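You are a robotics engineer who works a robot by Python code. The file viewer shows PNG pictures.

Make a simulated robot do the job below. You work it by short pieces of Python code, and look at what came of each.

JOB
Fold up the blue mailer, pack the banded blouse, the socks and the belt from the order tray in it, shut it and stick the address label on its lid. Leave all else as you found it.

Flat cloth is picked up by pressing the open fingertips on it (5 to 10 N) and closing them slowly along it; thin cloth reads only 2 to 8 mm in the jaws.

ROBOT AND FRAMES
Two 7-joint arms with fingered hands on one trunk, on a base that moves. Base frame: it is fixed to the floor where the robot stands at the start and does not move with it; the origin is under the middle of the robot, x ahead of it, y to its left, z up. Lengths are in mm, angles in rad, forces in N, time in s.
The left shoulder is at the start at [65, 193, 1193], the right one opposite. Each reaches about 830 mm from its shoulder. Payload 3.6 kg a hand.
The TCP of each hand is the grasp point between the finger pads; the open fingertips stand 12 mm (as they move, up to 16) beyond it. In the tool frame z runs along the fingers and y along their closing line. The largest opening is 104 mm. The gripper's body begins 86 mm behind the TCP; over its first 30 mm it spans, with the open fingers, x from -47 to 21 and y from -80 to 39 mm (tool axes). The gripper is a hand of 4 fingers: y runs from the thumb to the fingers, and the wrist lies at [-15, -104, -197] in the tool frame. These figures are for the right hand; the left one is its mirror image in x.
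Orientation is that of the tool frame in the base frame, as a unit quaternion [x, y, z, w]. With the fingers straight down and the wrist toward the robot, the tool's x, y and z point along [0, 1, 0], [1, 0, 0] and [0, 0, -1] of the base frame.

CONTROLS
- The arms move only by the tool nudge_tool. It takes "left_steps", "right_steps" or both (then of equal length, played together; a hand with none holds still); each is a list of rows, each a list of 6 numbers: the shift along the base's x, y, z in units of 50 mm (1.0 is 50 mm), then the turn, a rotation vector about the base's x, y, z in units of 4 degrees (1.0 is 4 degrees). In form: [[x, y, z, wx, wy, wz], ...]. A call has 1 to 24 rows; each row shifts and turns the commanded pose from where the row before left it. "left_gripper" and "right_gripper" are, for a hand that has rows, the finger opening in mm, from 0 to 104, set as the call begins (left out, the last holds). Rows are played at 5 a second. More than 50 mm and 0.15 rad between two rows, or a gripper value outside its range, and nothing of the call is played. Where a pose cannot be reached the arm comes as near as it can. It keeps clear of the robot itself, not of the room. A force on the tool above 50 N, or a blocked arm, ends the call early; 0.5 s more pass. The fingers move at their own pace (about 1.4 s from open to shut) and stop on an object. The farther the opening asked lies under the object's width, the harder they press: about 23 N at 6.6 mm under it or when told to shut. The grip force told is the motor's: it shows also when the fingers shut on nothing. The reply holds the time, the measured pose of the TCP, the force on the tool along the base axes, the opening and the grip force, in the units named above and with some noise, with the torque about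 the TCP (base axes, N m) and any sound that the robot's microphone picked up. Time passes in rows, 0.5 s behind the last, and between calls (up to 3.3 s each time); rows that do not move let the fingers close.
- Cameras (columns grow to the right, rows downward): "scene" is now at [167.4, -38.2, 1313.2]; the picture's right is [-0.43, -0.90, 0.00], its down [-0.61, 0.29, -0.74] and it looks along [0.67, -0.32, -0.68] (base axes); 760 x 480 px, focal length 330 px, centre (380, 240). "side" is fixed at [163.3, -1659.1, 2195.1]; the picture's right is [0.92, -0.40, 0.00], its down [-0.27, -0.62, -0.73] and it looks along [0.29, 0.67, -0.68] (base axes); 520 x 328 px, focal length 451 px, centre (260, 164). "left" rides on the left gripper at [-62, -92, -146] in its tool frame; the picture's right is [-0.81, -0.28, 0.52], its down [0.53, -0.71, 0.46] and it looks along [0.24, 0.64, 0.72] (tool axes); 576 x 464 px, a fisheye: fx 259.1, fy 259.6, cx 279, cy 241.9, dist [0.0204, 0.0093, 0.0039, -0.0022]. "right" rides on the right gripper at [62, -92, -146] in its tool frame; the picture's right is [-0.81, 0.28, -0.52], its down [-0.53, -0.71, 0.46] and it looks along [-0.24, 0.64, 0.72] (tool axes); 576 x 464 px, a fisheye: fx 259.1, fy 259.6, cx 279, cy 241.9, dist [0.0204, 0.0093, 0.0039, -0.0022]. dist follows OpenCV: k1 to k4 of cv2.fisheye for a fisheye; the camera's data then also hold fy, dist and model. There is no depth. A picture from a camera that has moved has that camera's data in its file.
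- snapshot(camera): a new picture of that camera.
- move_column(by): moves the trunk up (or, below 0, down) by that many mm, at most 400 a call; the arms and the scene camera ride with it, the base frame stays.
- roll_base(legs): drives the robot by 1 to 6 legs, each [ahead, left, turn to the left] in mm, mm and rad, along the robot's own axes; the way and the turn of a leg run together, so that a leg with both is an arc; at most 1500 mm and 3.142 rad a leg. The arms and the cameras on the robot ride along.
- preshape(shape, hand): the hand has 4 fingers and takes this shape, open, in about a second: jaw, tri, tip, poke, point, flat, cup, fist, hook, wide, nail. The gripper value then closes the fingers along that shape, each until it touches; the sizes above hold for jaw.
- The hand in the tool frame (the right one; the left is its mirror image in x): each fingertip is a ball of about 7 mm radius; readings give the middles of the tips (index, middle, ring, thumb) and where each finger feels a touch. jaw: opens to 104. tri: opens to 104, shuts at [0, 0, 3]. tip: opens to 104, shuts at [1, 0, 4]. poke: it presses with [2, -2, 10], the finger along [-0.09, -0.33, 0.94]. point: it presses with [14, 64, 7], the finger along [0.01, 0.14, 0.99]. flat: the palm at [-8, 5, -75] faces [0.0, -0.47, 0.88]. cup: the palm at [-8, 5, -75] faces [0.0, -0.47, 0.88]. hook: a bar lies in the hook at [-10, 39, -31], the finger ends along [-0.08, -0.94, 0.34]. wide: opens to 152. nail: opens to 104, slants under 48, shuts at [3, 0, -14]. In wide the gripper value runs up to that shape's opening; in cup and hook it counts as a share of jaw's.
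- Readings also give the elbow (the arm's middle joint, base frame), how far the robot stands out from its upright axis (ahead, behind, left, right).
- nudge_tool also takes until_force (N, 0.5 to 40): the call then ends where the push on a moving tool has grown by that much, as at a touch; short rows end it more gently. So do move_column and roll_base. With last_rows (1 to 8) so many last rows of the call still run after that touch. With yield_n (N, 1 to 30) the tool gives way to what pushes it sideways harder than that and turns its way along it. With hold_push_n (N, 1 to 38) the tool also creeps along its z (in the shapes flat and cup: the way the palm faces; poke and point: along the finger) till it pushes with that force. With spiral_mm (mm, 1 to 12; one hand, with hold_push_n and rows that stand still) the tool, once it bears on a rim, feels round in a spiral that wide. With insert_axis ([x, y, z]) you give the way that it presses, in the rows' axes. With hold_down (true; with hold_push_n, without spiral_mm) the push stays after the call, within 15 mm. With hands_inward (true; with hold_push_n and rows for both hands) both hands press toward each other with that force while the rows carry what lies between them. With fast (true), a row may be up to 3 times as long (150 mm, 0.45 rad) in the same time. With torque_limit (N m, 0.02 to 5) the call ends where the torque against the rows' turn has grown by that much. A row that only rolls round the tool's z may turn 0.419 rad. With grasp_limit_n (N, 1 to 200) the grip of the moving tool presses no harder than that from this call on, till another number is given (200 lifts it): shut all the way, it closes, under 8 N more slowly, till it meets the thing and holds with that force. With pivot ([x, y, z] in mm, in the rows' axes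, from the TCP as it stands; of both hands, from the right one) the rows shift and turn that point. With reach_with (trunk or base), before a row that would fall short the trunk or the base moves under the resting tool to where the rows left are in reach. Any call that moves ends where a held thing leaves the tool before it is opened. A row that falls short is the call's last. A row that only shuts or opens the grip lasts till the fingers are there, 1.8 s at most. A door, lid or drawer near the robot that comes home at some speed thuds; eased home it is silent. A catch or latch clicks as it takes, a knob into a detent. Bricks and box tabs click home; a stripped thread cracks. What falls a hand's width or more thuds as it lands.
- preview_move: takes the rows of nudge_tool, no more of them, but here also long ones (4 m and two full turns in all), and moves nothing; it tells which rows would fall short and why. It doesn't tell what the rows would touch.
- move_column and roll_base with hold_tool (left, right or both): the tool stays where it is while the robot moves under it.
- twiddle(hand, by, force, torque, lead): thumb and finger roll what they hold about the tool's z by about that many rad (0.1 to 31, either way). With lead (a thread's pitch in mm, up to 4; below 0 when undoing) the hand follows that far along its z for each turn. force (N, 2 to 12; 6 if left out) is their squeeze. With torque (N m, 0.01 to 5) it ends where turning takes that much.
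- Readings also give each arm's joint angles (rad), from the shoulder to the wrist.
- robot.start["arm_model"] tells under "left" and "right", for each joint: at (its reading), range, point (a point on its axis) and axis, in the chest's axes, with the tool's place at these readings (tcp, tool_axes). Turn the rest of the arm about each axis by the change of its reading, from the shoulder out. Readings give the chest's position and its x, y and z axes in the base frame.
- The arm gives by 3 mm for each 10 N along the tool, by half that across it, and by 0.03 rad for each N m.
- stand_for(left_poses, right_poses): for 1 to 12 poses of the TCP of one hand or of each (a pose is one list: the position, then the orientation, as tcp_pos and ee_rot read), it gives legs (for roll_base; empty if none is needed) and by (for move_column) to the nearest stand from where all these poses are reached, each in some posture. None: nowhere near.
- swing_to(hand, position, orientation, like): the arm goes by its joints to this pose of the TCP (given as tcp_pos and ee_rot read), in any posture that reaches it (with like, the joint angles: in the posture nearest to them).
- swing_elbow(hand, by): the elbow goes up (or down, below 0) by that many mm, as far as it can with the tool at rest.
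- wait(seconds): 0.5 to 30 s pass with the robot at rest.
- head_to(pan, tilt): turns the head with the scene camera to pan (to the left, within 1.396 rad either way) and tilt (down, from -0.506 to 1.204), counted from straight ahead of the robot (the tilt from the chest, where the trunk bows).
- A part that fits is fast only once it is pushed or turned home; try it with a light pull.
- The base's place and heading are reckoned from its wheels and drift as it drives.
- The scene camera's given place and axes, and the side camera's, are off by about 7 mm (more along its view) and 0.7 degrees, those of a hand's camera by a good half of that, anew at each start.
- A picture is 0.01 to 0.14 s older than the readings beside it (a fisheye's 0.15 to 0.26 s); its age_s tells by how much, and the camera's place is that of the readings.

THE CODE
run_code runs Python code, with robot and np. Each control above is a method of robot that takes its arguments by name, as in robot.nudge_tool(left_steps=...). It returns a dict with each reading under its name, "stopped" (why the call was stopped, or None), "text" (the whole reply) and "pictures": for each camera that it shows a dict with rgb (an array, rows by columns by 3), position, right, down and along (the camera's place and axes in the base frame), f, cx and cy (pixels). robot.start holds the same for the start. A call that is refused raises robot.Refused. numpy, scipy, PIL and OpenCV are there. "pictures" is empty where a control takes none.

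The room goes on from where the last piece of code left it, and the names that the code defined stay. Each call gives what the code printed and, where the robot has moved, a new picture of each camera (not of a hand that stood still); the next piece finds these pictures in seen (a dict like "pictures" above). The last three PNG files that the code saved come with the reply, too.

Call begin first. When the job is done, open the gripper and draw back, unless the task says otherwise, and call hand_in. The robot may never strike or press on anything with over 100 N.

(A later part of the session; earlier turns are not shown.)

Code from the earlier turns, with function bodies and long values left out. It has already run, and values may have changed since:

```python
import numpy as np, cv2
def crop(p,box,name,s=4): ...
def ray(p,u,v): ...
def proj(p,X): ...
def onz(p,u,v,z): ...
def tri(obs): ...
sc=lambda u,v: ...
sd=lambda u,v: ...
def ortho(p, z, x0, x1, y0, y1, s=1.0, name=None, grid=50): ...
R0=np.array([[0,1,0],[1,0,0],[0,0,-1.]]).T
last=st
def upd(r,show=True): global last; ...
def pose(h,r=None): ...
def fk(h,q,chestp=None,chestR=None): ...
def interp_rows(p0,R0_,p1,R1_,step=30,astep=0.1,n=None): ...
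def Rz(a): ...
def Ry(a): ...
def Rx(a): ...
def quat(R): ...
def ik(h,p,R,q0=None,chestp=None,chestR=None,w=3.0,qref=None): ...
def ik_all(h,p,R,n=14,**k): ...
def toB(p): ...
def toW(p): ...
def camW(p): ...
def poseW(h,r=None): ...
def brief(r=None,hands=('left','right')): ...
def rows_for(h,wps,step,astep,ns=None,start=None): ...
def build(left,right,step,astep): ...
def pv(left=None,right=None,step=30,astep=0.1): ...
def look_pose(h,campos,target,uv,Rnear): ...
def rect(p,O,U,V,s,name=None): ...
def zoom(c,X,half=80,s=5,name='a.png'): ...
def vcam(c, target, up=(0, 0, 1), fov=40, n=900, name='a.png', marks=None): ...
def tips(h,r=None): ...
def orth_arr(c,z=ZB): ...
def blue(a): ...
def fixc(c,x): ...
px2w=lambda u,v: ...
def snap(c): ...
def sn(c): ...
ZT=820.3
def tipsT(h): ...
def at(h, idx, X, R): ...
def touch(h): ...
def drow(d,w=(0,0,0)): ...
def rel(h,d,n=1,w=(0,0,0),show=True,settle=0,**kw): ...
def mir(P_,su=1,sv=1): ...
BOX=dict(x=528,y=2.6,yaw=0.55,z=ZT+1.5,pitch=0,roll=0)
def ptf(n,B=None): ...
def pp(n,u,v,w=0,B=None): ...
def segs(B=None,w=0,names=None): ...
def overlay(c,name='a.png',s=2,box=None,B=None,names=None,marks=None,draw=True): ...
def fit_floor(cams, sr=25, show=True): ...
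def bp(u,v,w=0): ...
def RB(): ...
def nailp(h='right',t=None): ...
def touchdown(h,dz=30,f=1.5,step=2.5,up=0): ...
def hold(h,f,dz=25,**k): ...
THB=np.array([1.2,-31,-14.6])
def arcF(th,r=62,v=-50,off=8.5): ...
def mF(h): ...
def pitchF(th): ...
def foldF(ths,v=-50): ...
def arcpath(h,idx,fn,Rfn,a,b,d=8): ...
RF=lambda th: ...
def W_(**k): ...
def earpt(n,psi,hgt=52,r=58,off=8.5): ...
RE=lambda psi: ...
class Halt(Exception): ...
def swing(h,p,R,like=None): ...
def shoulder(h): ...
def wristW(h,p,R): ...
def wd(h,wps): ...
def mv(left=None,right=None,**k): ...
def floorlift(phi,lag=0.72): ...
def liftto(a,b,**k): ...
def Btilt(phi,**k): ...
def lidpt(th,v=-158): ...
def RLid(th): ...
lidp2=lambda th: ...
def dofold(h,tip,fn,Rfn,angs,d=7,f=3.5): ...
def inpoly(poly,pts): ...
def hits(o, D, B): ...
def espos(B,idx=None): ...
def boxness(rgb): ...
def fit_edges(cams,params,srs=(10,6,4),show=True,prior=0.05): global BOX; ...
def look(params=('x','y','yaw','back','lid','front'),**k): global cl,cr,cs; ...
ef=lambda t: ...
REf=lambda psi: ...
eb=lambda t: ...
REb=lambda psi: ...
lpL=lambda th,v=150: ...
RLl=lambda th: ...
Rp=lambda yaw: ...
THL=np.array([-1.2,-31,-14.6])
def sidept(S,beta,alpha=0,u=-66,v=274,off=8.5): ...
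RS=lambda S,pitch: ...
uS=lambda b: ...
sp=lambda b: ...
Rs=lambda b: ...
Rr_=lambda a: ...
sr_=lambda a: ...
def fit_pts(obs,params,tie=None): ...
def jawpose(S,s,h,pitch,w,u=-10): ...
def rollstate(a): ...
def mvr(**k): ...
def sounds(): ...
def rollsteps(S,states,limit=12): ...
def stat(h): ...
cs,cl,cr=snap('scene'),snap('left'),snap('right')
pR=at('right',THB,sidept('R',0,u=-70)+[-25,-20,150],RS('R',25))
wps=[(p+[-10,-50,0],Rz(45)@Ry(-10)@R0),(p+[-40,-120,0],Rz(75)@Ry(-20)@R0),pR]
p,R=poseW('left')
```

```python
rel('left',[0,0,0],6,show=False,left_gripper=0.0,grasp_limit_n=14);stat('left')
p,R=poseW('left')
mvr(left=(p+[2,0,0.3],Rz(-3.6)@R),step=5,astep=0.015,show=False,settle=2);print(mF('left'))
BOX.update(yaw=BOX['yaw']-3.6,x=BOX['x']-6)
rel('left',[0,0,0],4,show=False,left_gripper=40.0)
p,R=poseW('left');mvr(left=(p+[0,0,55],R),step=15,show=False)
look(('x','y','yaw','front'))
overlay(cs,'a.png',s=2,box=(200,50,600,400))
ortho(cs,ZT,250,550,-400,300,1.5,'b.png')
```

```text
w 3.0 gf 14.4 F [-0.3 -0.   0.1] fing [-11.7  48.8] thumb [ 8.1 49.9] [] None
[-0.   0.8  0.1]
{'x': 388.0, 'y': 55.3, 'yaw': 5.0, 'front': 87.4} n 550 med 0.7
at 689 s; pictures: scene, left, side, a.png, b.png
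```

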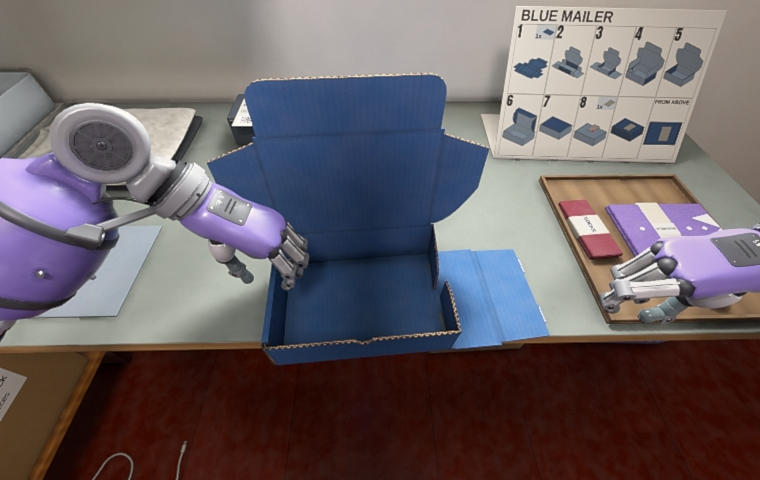

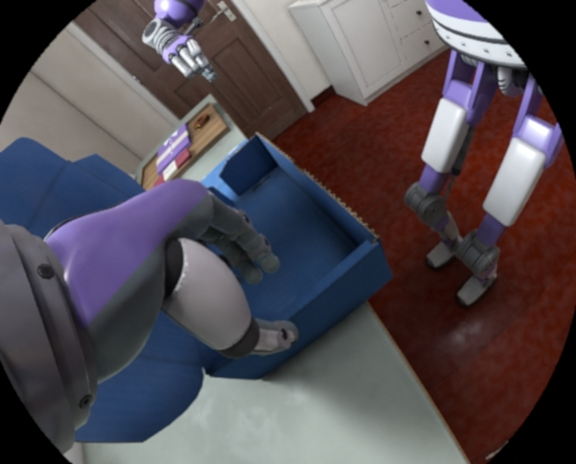

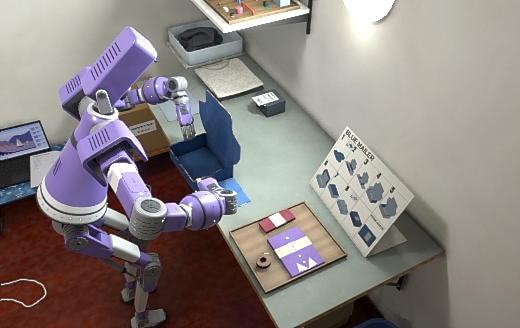

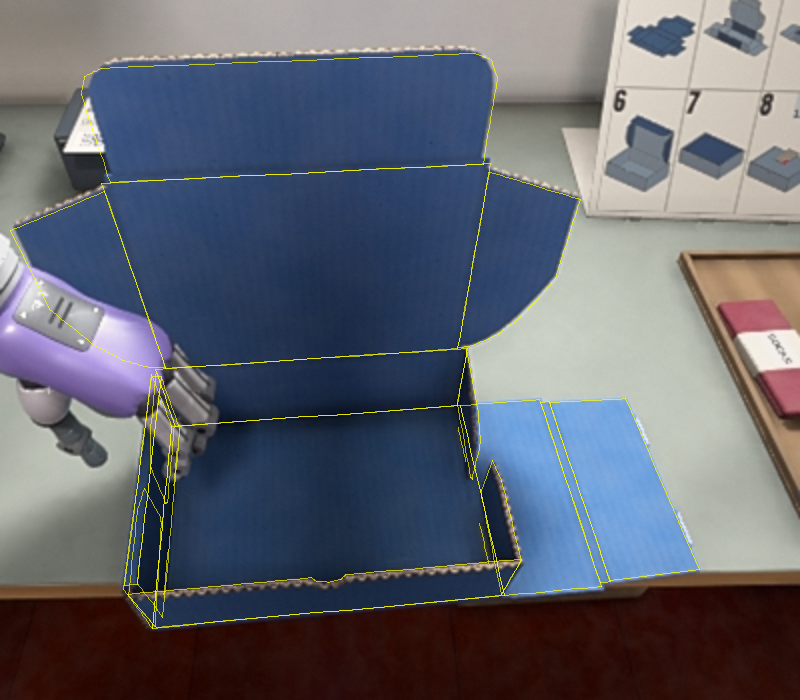

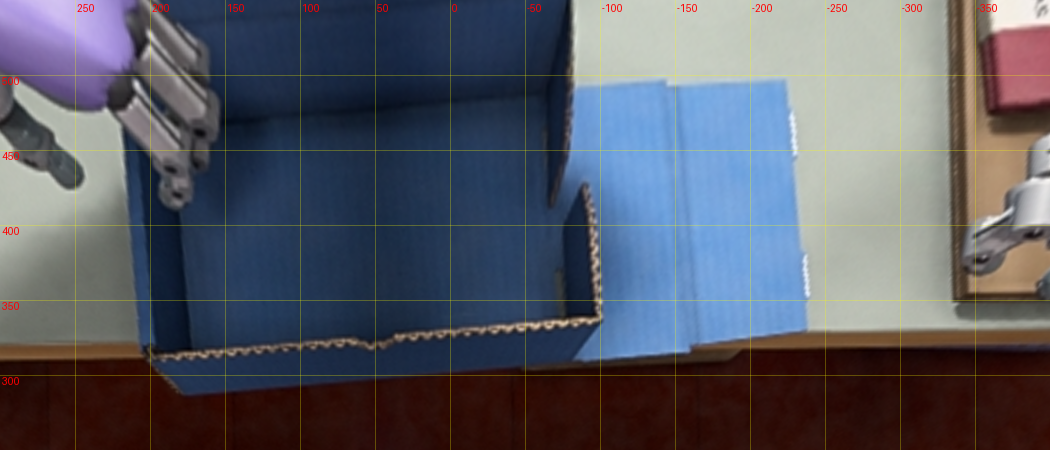

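```python
Rh=RB()@Rz(-15)@R0
p,R=poseW('left')
a=at('left',3,bp(-62,-88,108),Rh)
wps=[(p+[5,-70,3],Rz(-60)@R0),a]
print(wd('left',wps));pv(left=wps)
mv(left=wps,step=25,astep=0.1,show=False)
mv(left=at('left',3,bp(-62,-88,62),Rh),step=15,show=False,until_force=2);print(last['stopped'])
p,R=poseW('left')
mv(left=(p+[-34,0,0],R),step=5,show=False,until_force=2.5,settle=2);print(last['stopped'],mF('left'),touch('left'))
BOX.update(yaw=BOX['yaw']-4,x=BOX['x']-8)
look(('x','y','yaw','front'))
overlay(cs,'a.png',s=2,box=(200,50,600,400))
```

```text
[309. 334.]
every row is in reach
None
None [0.4 0.2 0.2] [None, None, None, [-1.0, -43.1, -12.1]]
{'x': 378.1, 'y': 52.4, 'yaw': 1.3, 'front': 89.1} n 514 med 0.84
at 697 s; pictures: scene, left, side, a.png
```

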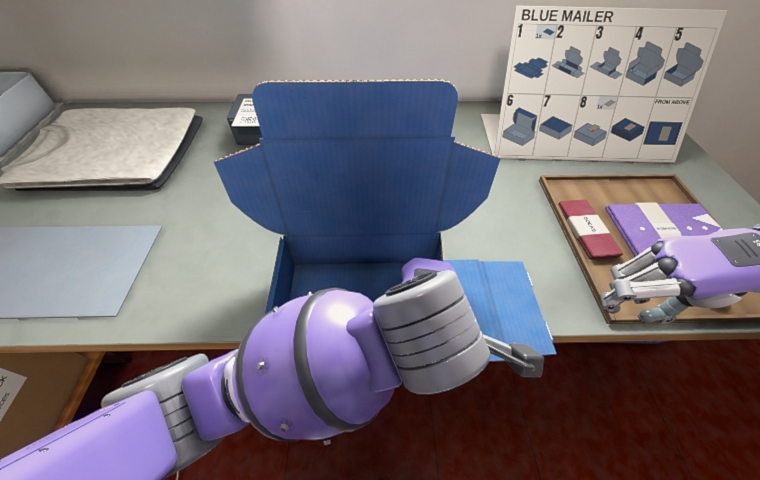

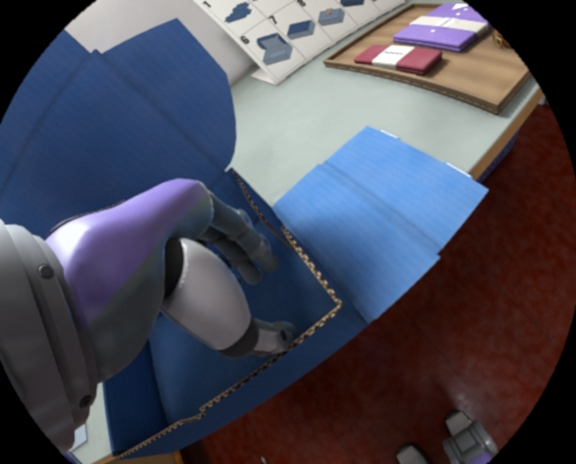

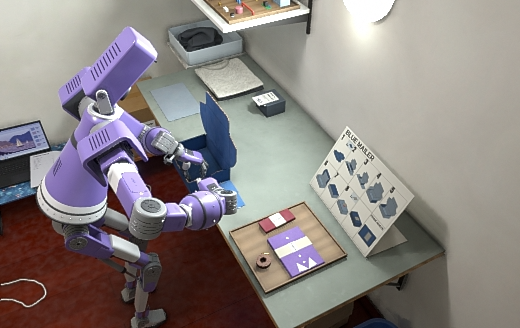

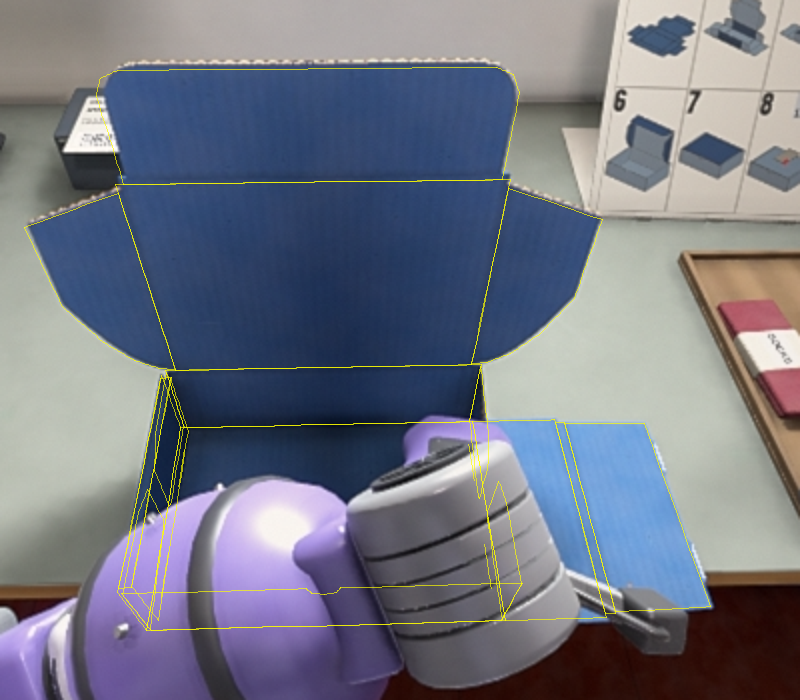

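```python
p,R=poseW('left')
mv(left=(p+[-8,0,0],R),step=4,show=False,until_force=2.5,settle=2);print(last['stopped'],mF('left'),touch('left'))
BOX.update(yaw=BOX['yaw']-2,x=BOX['x']-4)
p,R=poseW('left')
Rh=RB()@Rz(-12)@R0
wps=[(p+[30,20,5],R),(bp(0,76,70),Rh)]
mv(left=wps,step=20,show=False,until_force=3);print(last['stopped'])
rel('left',[0,0,0],3,show=False,left_gripper=66.0)
look(('x','y','yaw','front'))
mv(left=(bp(0,76,28),Rh),step=12,show=False,until_force=3);print(last['stopped'],touch('left'))
hold('left',16)
look(('x','y','yaw','front'))
overlay(cs,'a.png',s=2,box=(200,50,600,400))
ortho(cs,ZT,250,550,-400,300,1.5,'b.png')
```

```text
None [0.5 0.6 1.2] [None, None, None, [-0.6, -43.6, -10.7]]
None
{'x': 372.4, 'y': 50.9, 'yaw': -0.1, 'front': 87.9} n 564 med 0.53
None None
left holds [372.8 127.9 833.8] [-0.7 -0.3 14.2]
{'x': 374.4, 'y': 50.2, 'yaw': -0.4, 'front': 85.6} n 491 med 1.01
at 712 s; pictures: scene, left, side, a.png, b.png
```

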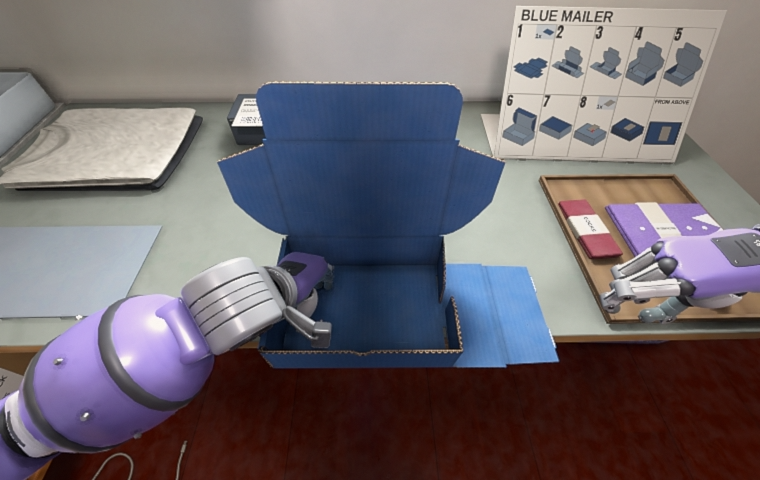

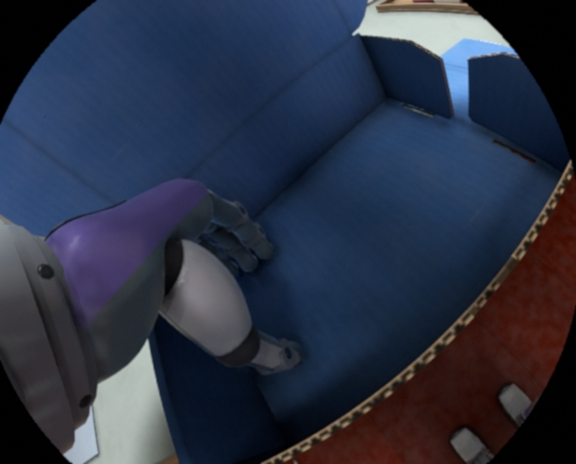

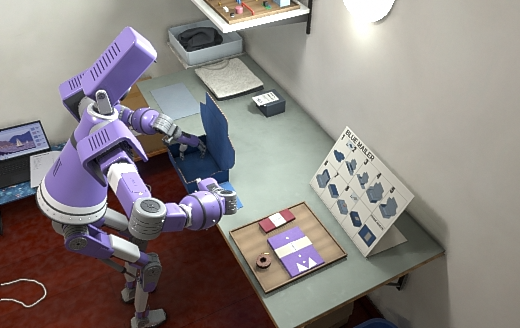

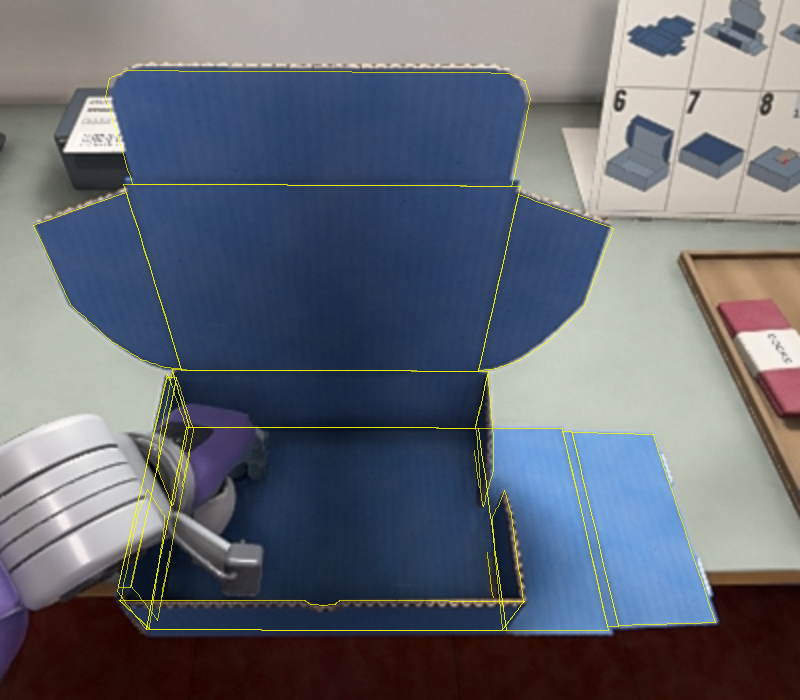

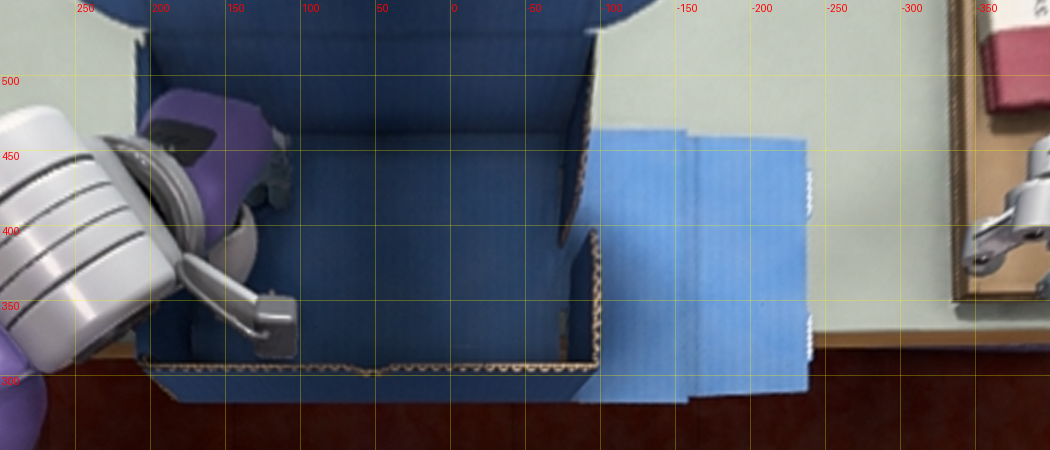

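```python
BOX.update(x=372.8,y=50.7,yaw=-0.2,front=87.7)
X=sidept('R',0,u=-71);print(X)
R=RS('R',25)
wps=[at('right',THB,X+[-2,-40,50],R),at('right',THB,X+[0,-38,-6],R)]
print(wd('right',wps));pv(right=wps)
mv(right=wps[0],step=25,show=False)
mv(right=wps[1],step=10,show=False,until_force=2);print(last['stopped'],touch('right'))
mv(right=at('right',THB,X+[0,0,-4],R),step=8,show=False,until_force=2,settle=2);print(last['stopped'],touch('right'),mF('right'))
print(tips('right')[3])
cr=snap('right');vcam(cr,X,fov=50,name='a.png')
```

```text
[ 300.8 -223.1  813.3]
[423. 453.]
every row is in reach
None None
None None [0.1 0.1 0. ]
[ 300.7 -223.1  811. ]
at 719 s; pictures: scene, right, side, a.png
```

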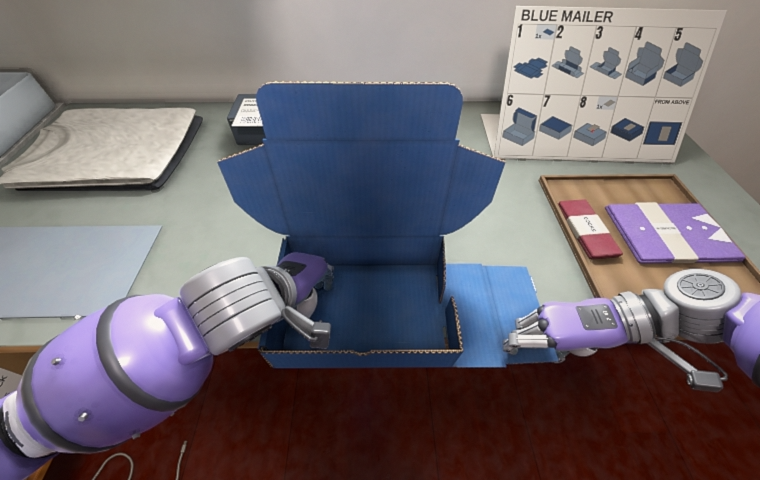

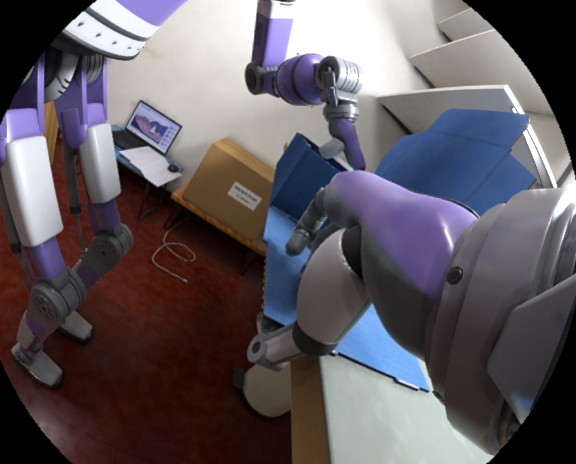

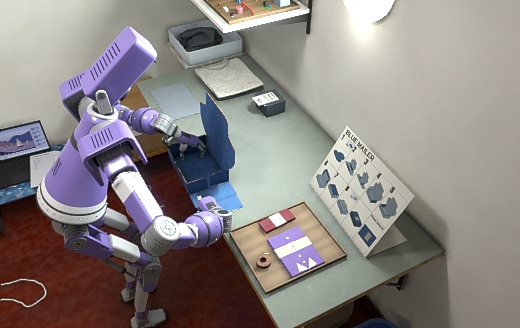

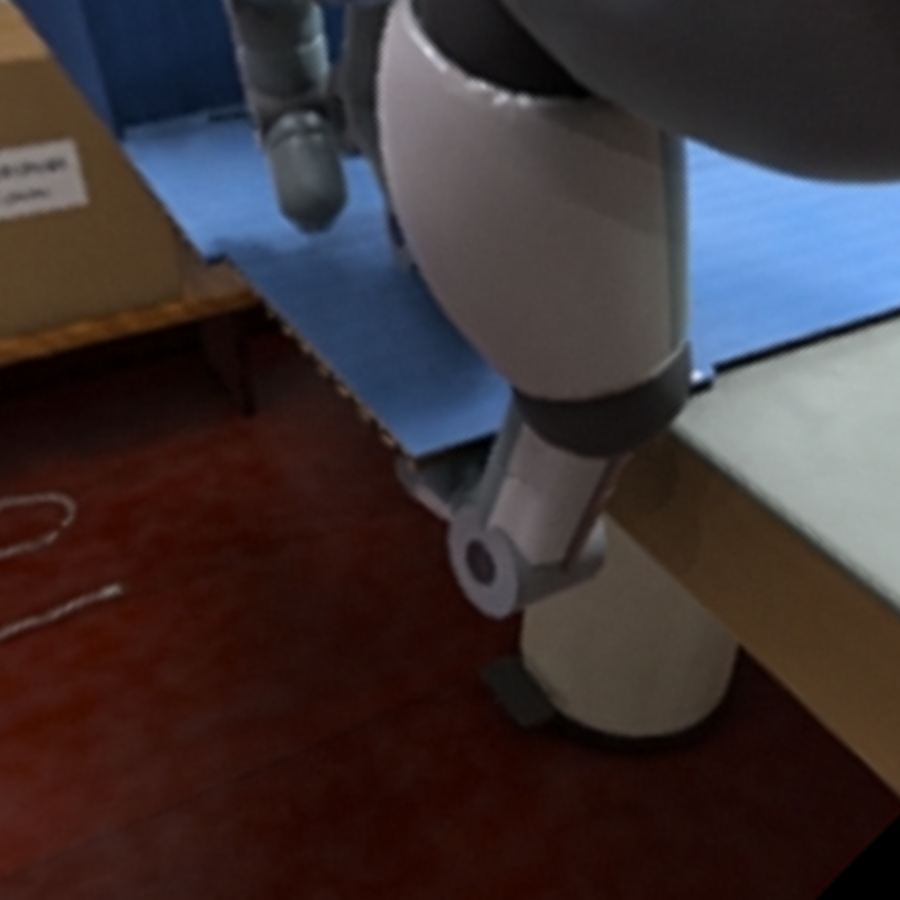

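```python
fnR=lambda b: sidept('R',b,u=np.interp(b,[0,18,55],[-71,-71,-15]))
RfR=lambda b: RS('R',np.interp(b,[0,30,60,85],[25,30,25,15]))
dofold('right',THB,fnR,RfR,[0,10,25,45])
BOX.update(sideR=45)
look(('sideR','topR'))
overlay(cs,'a.png',s=2,box=(300,100,700,400))
overlay(cl,'b.png',s=2)
```

```text
10 [ 0.1 -0.1 -0.7] [None, None, None, [1.4, -26.4, -21.0]] None
25 [-0.8 -0.6 -1. ] [None, None, None, [0.7, -23.5, -18.1]] None
45 [-0.4 -0.9 -0.5] [None, None, None, [1.0, -24.2, -15.9]] None
{'sideR': 37.6, 'topR': 15.3} n 431 med 1.5
at 727 s; pictures: scene, right, side, a.png, b.png
```

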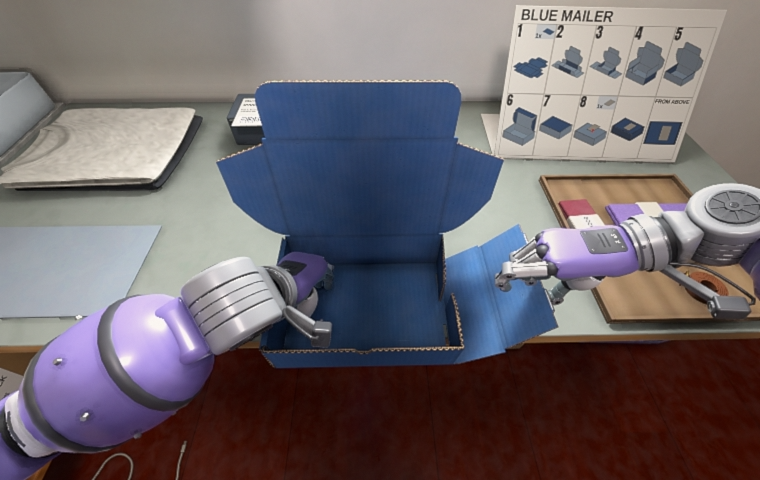

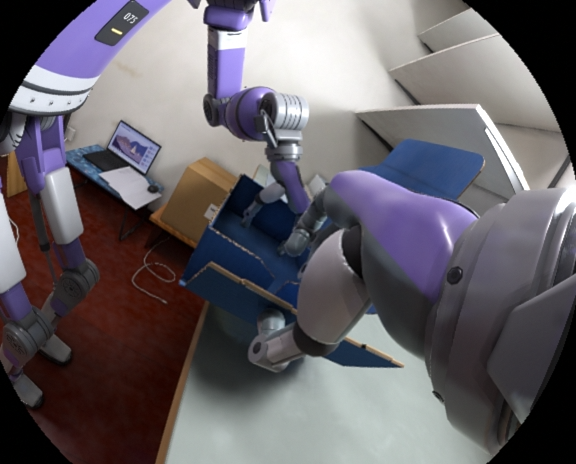

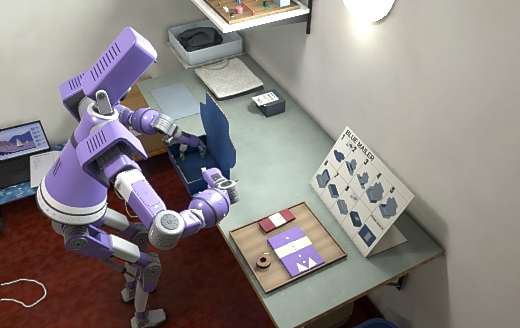

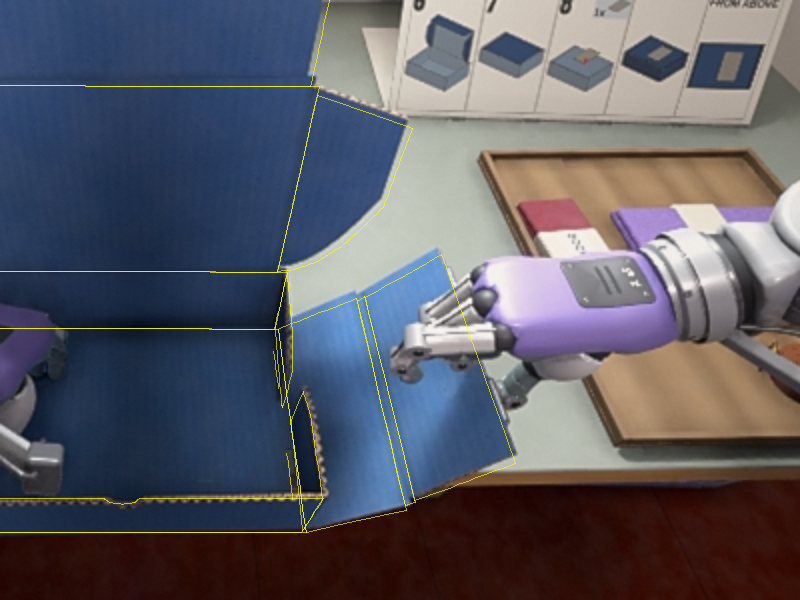

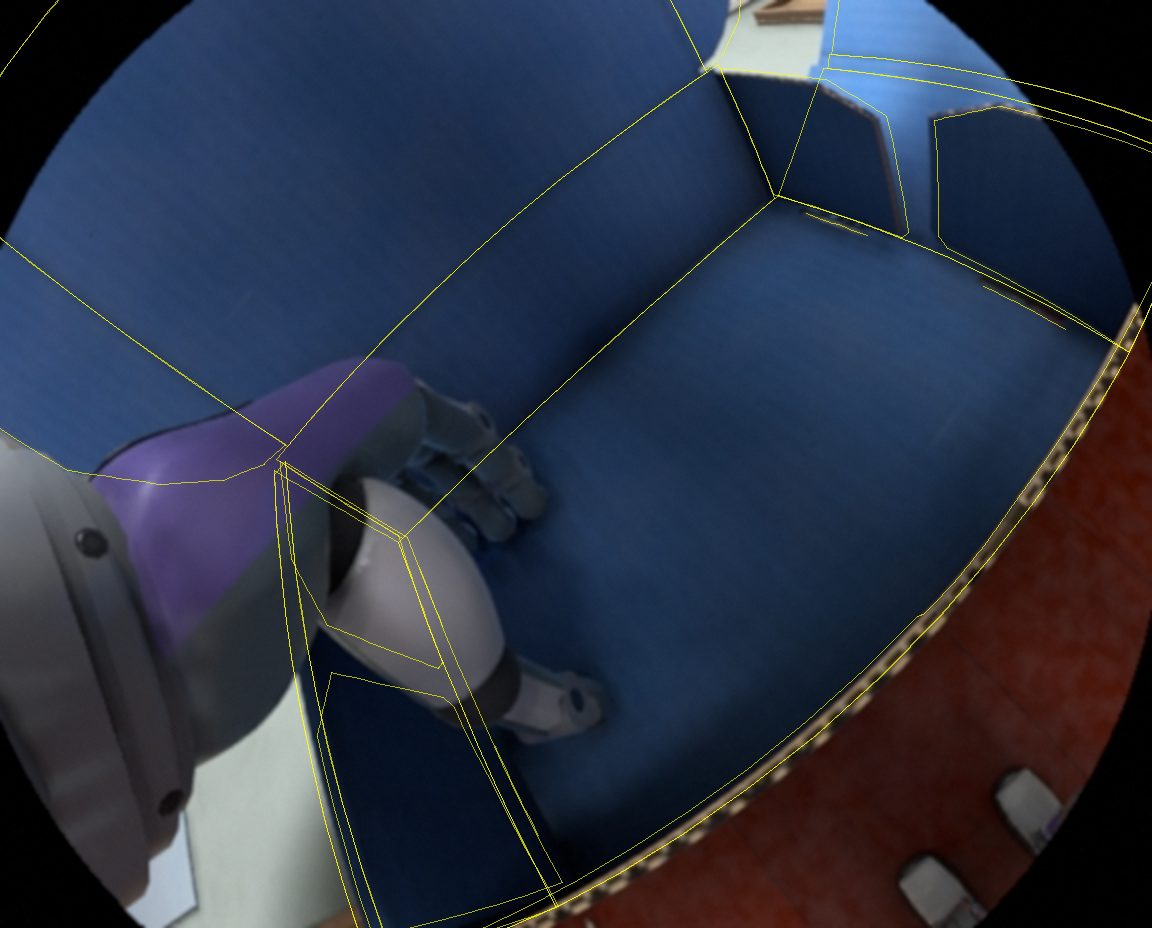

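```python
BOX.update(topR=7.5,inR=7.5)
fit_edges([cs,cl,cr],['x','y','yaw','sideR'])
dofold('right',THB,fnR,RfR,[45,60,75,85])
BOX.update(sideR=78)
look(('sideR','topR'))
overlay(cs,'a.png',s=2,box=(300,100,700,400))
overlay(cr,'b.png',s=2)
```

```text
{'x': 377.2, 'y': 49.7, 'yaw': 0.6, 'sideR': 38.3} n 556 med 1.24
60 [-0.4 -0.5 -0.9] [None, None, None, [0.2, -24.0, -13.5]] None
75 [-0.1 -1.5 -0.1] [None, None, None, [1.7, -23.2, -13.5]] None
85 [ 0.3 -0.6 -0.1] [None, None, None, [-0.8, -25.1, -8.3]] None
{'sideR': 77.5, 'topR': 10.9} n 437 med 2.0
at 734 s; pictures: scene, right, left, side, a.png, b.png
```

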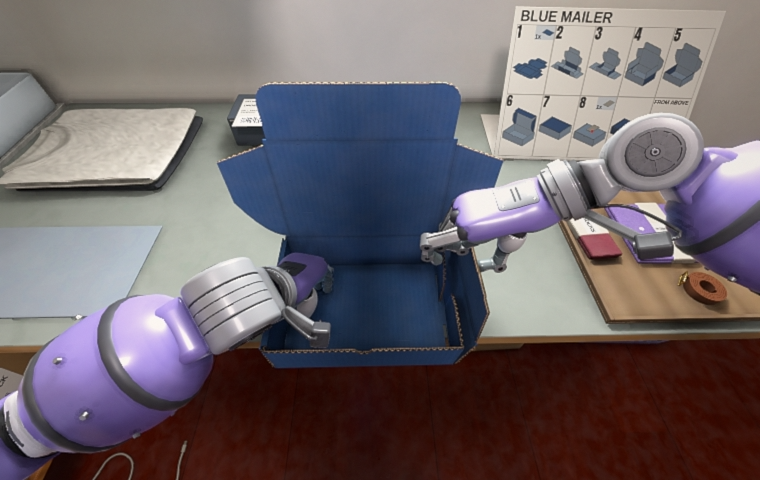

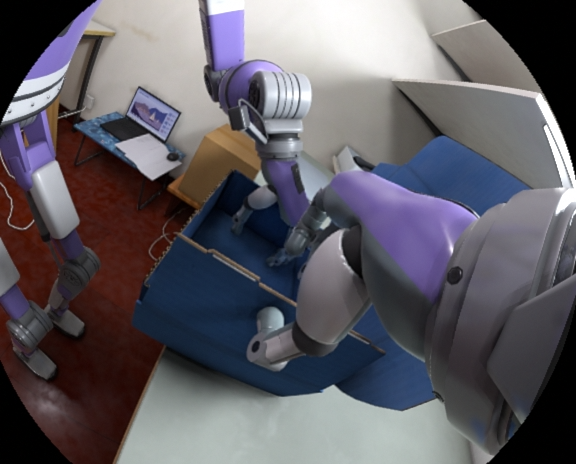

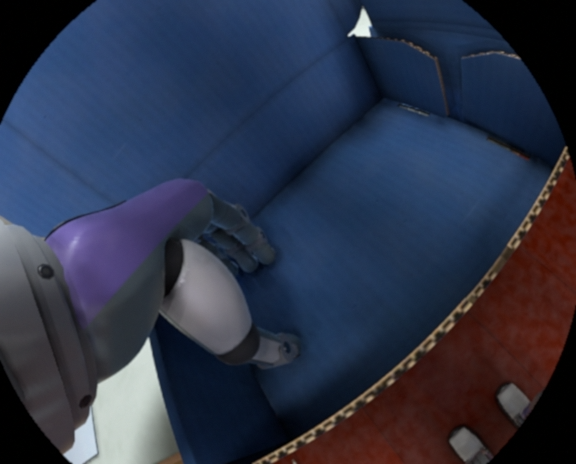

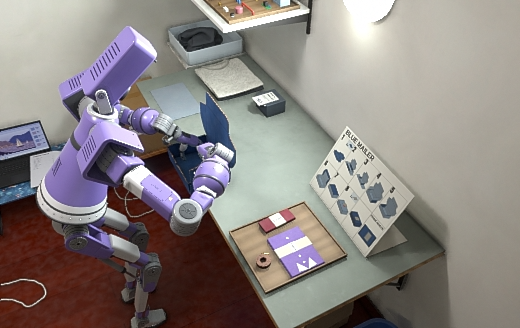

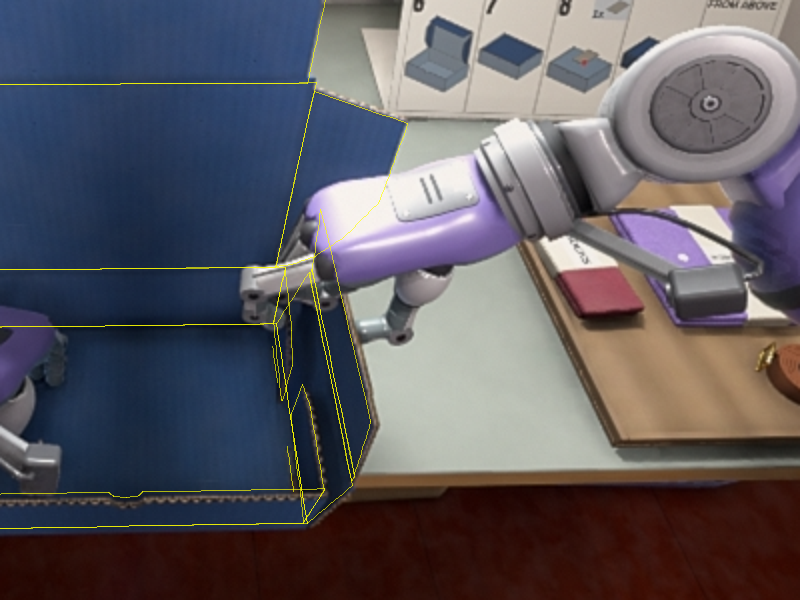

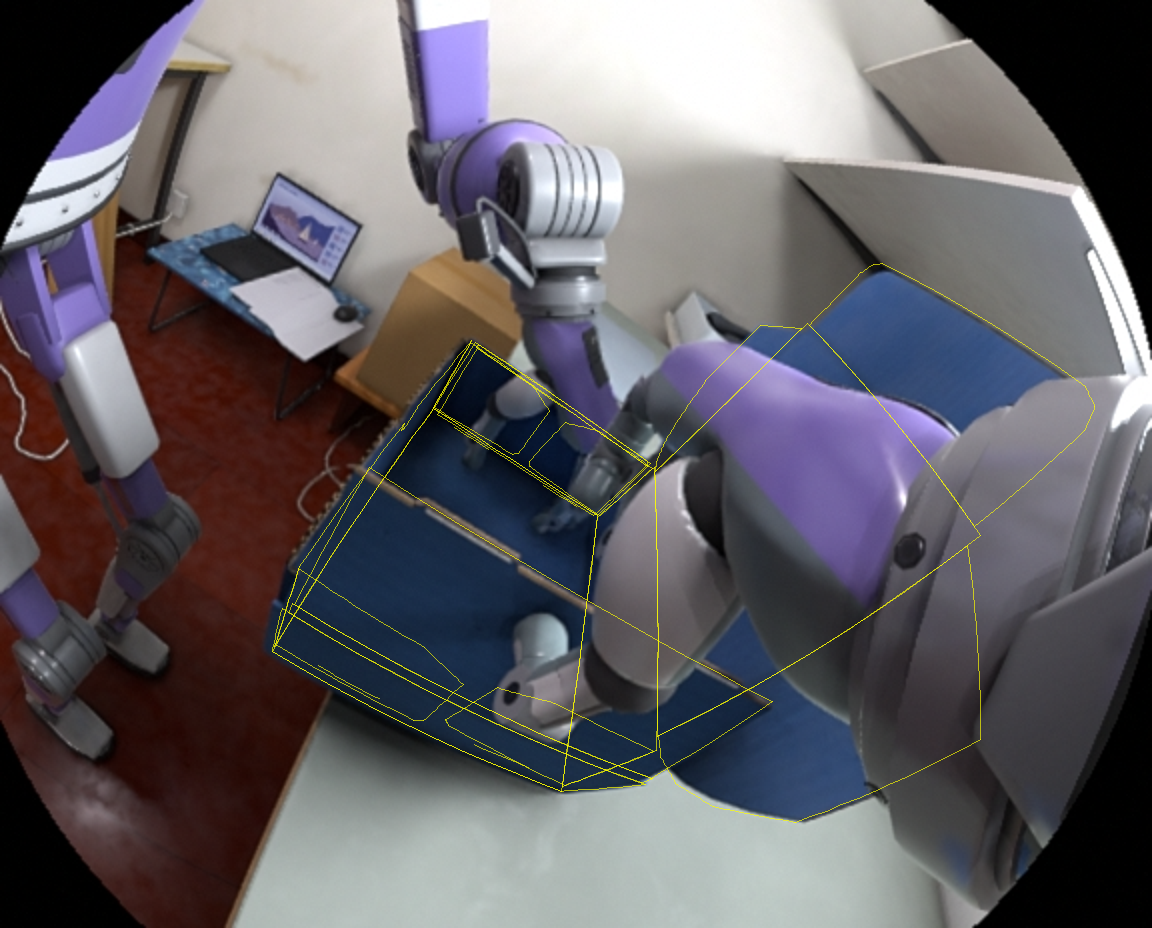

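```python
fit_edges([cs,cl,cr],['x','y','yaw','sideR','topR','front'])
fn2=lambda a: sidept('R',90,a,u=-15,v=np.interp(a,[-10,20,108],[274,270,264]))
Rf2=lambda a: RS('R',np.interp(a,[-10,60],[15,0]))
print(tips('right')[3],fn2(-10),fn2(0))
dofold('right',THB,fn2,Rf2,[-10,15,40,65],f=5)
BOX.update(sideR=89,topR=33,inR=33)
look(('sideR','topR','inR'))
overlay(cs,'a.png',s=2,box=(300,100,700,400))
overlay(cr,'b.png',s=2)
```

```text
{'x': 379.1, 'y': 50.3, 'yaw': 0.6, 'sideR': 76.3, 'topR': 12.6, 'front': 84.1} n 454 med 1.12
[ 362.4 -103.5  961.8] [ 365.6 -100.3  962.4] [365.5 -89.3 963.5]
15 [ 0.5 -1.3  0.1] [None, None, None, [-2.5, -26.0, -6.0]] None
40 [-0.  -2.3  1.3] [None, None, None, [-3.0, -26.4, -6.0]] None
65 [-0.7 -1.7  2.1] [None, None, None, [-2.7, -25.5, -6.0]] None
{'sideR': 86.6, 'topR': 59.8, 'inR': 9.0} n 488 med 1.0
at 740 s; pictures: scene, right, side, a.png, b.png
```

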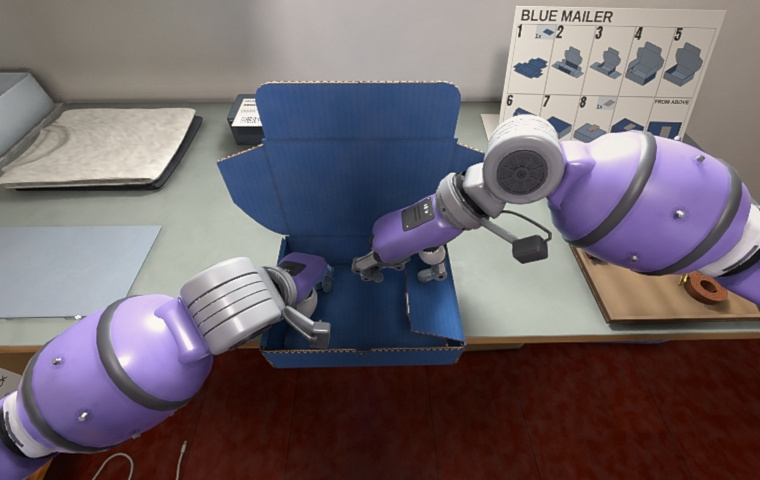

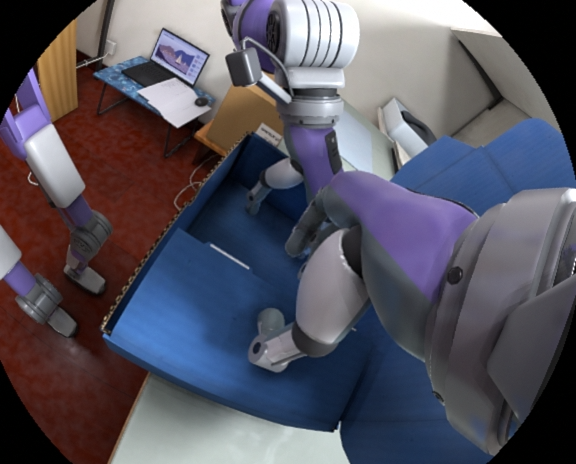

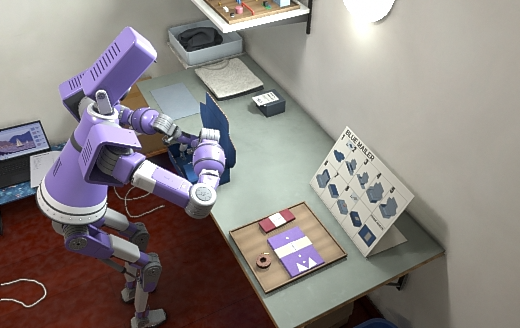

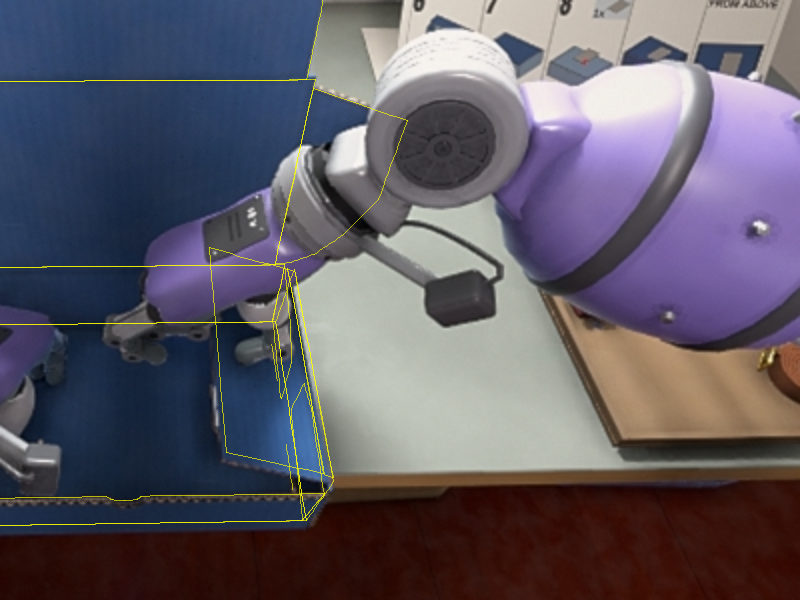

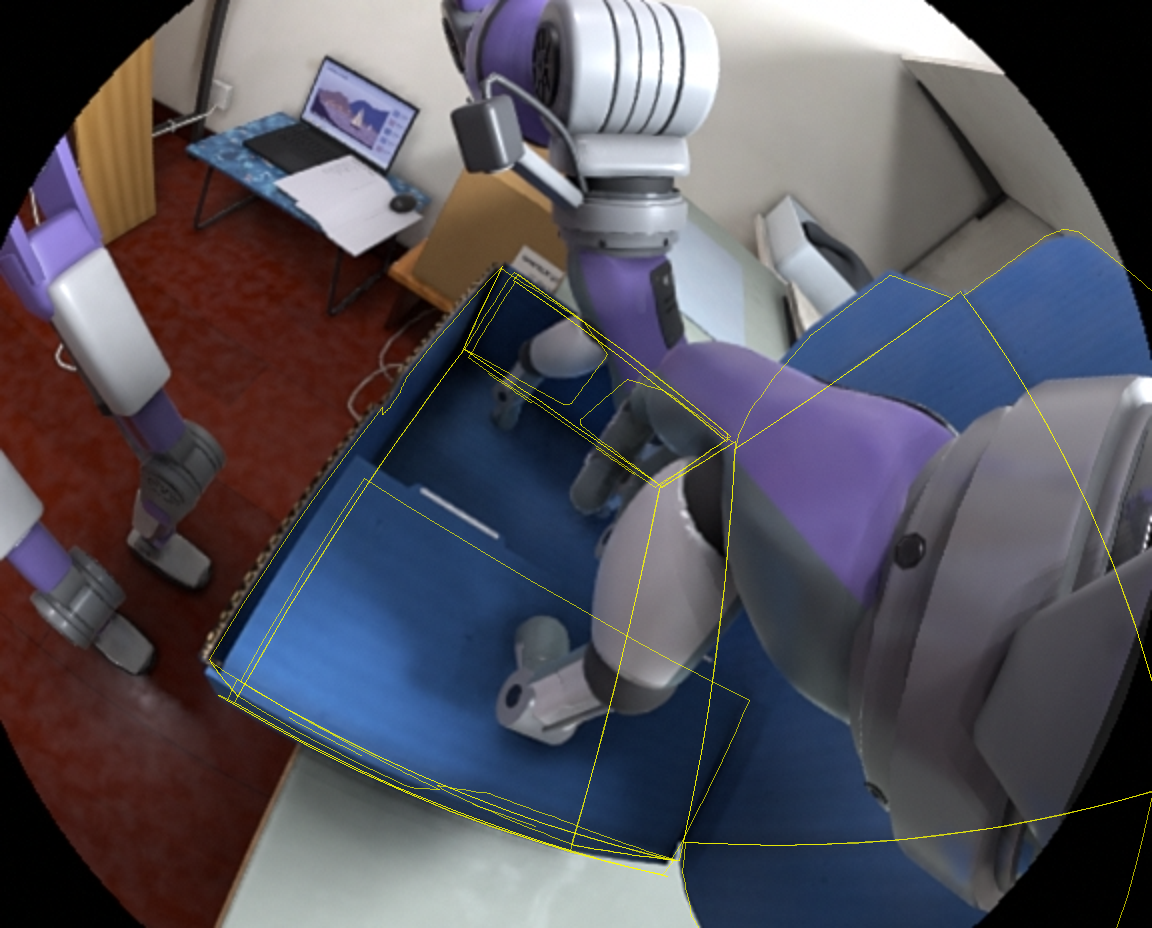

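```python
BOX.update(x=373.5,front=88,topR=40,inR=28,yaw=0.2)
fit_edges([cs,cl,cr],['back','lid'])
fit_edges([cs,cl,cr],['x','y','yaw','back','lid','sideR','inR'])
overlay(cs,'c.png',s=2,box=(200,50,600,400))
dofold('right',THB,fn2,Rf2,[65,88,108],f=5)
BOX.update(sideR=89,topR=55,inR=55)
look(('sideR','topR','inR'))
overlay(cr,'b.png',s=2)
```

```text
{'back': 86.3, 'lid': 1.5} n 372 med 0.94
{'x': 373.6, 'y': 49.6, 'yaw': 0.8, 'back': 83.5, 'lid': 5.1, 'sideR': 87.4, 'inR': 29.8} n 450 med 0.64
88 [0.5 0.5 2.1] [None, None, None, [-1.7, -25.4, -5.5]] None
108 [-1.3  0.2  2.2] [None, None, None, [-2.7, -34.0, -6.5]] None
{'sideR': 88.4, 'topR': 73.7, 'inR': 55.0} n 429 med 0.5
at 743 s; pictures: scene, right, side, c.png, b.png
```

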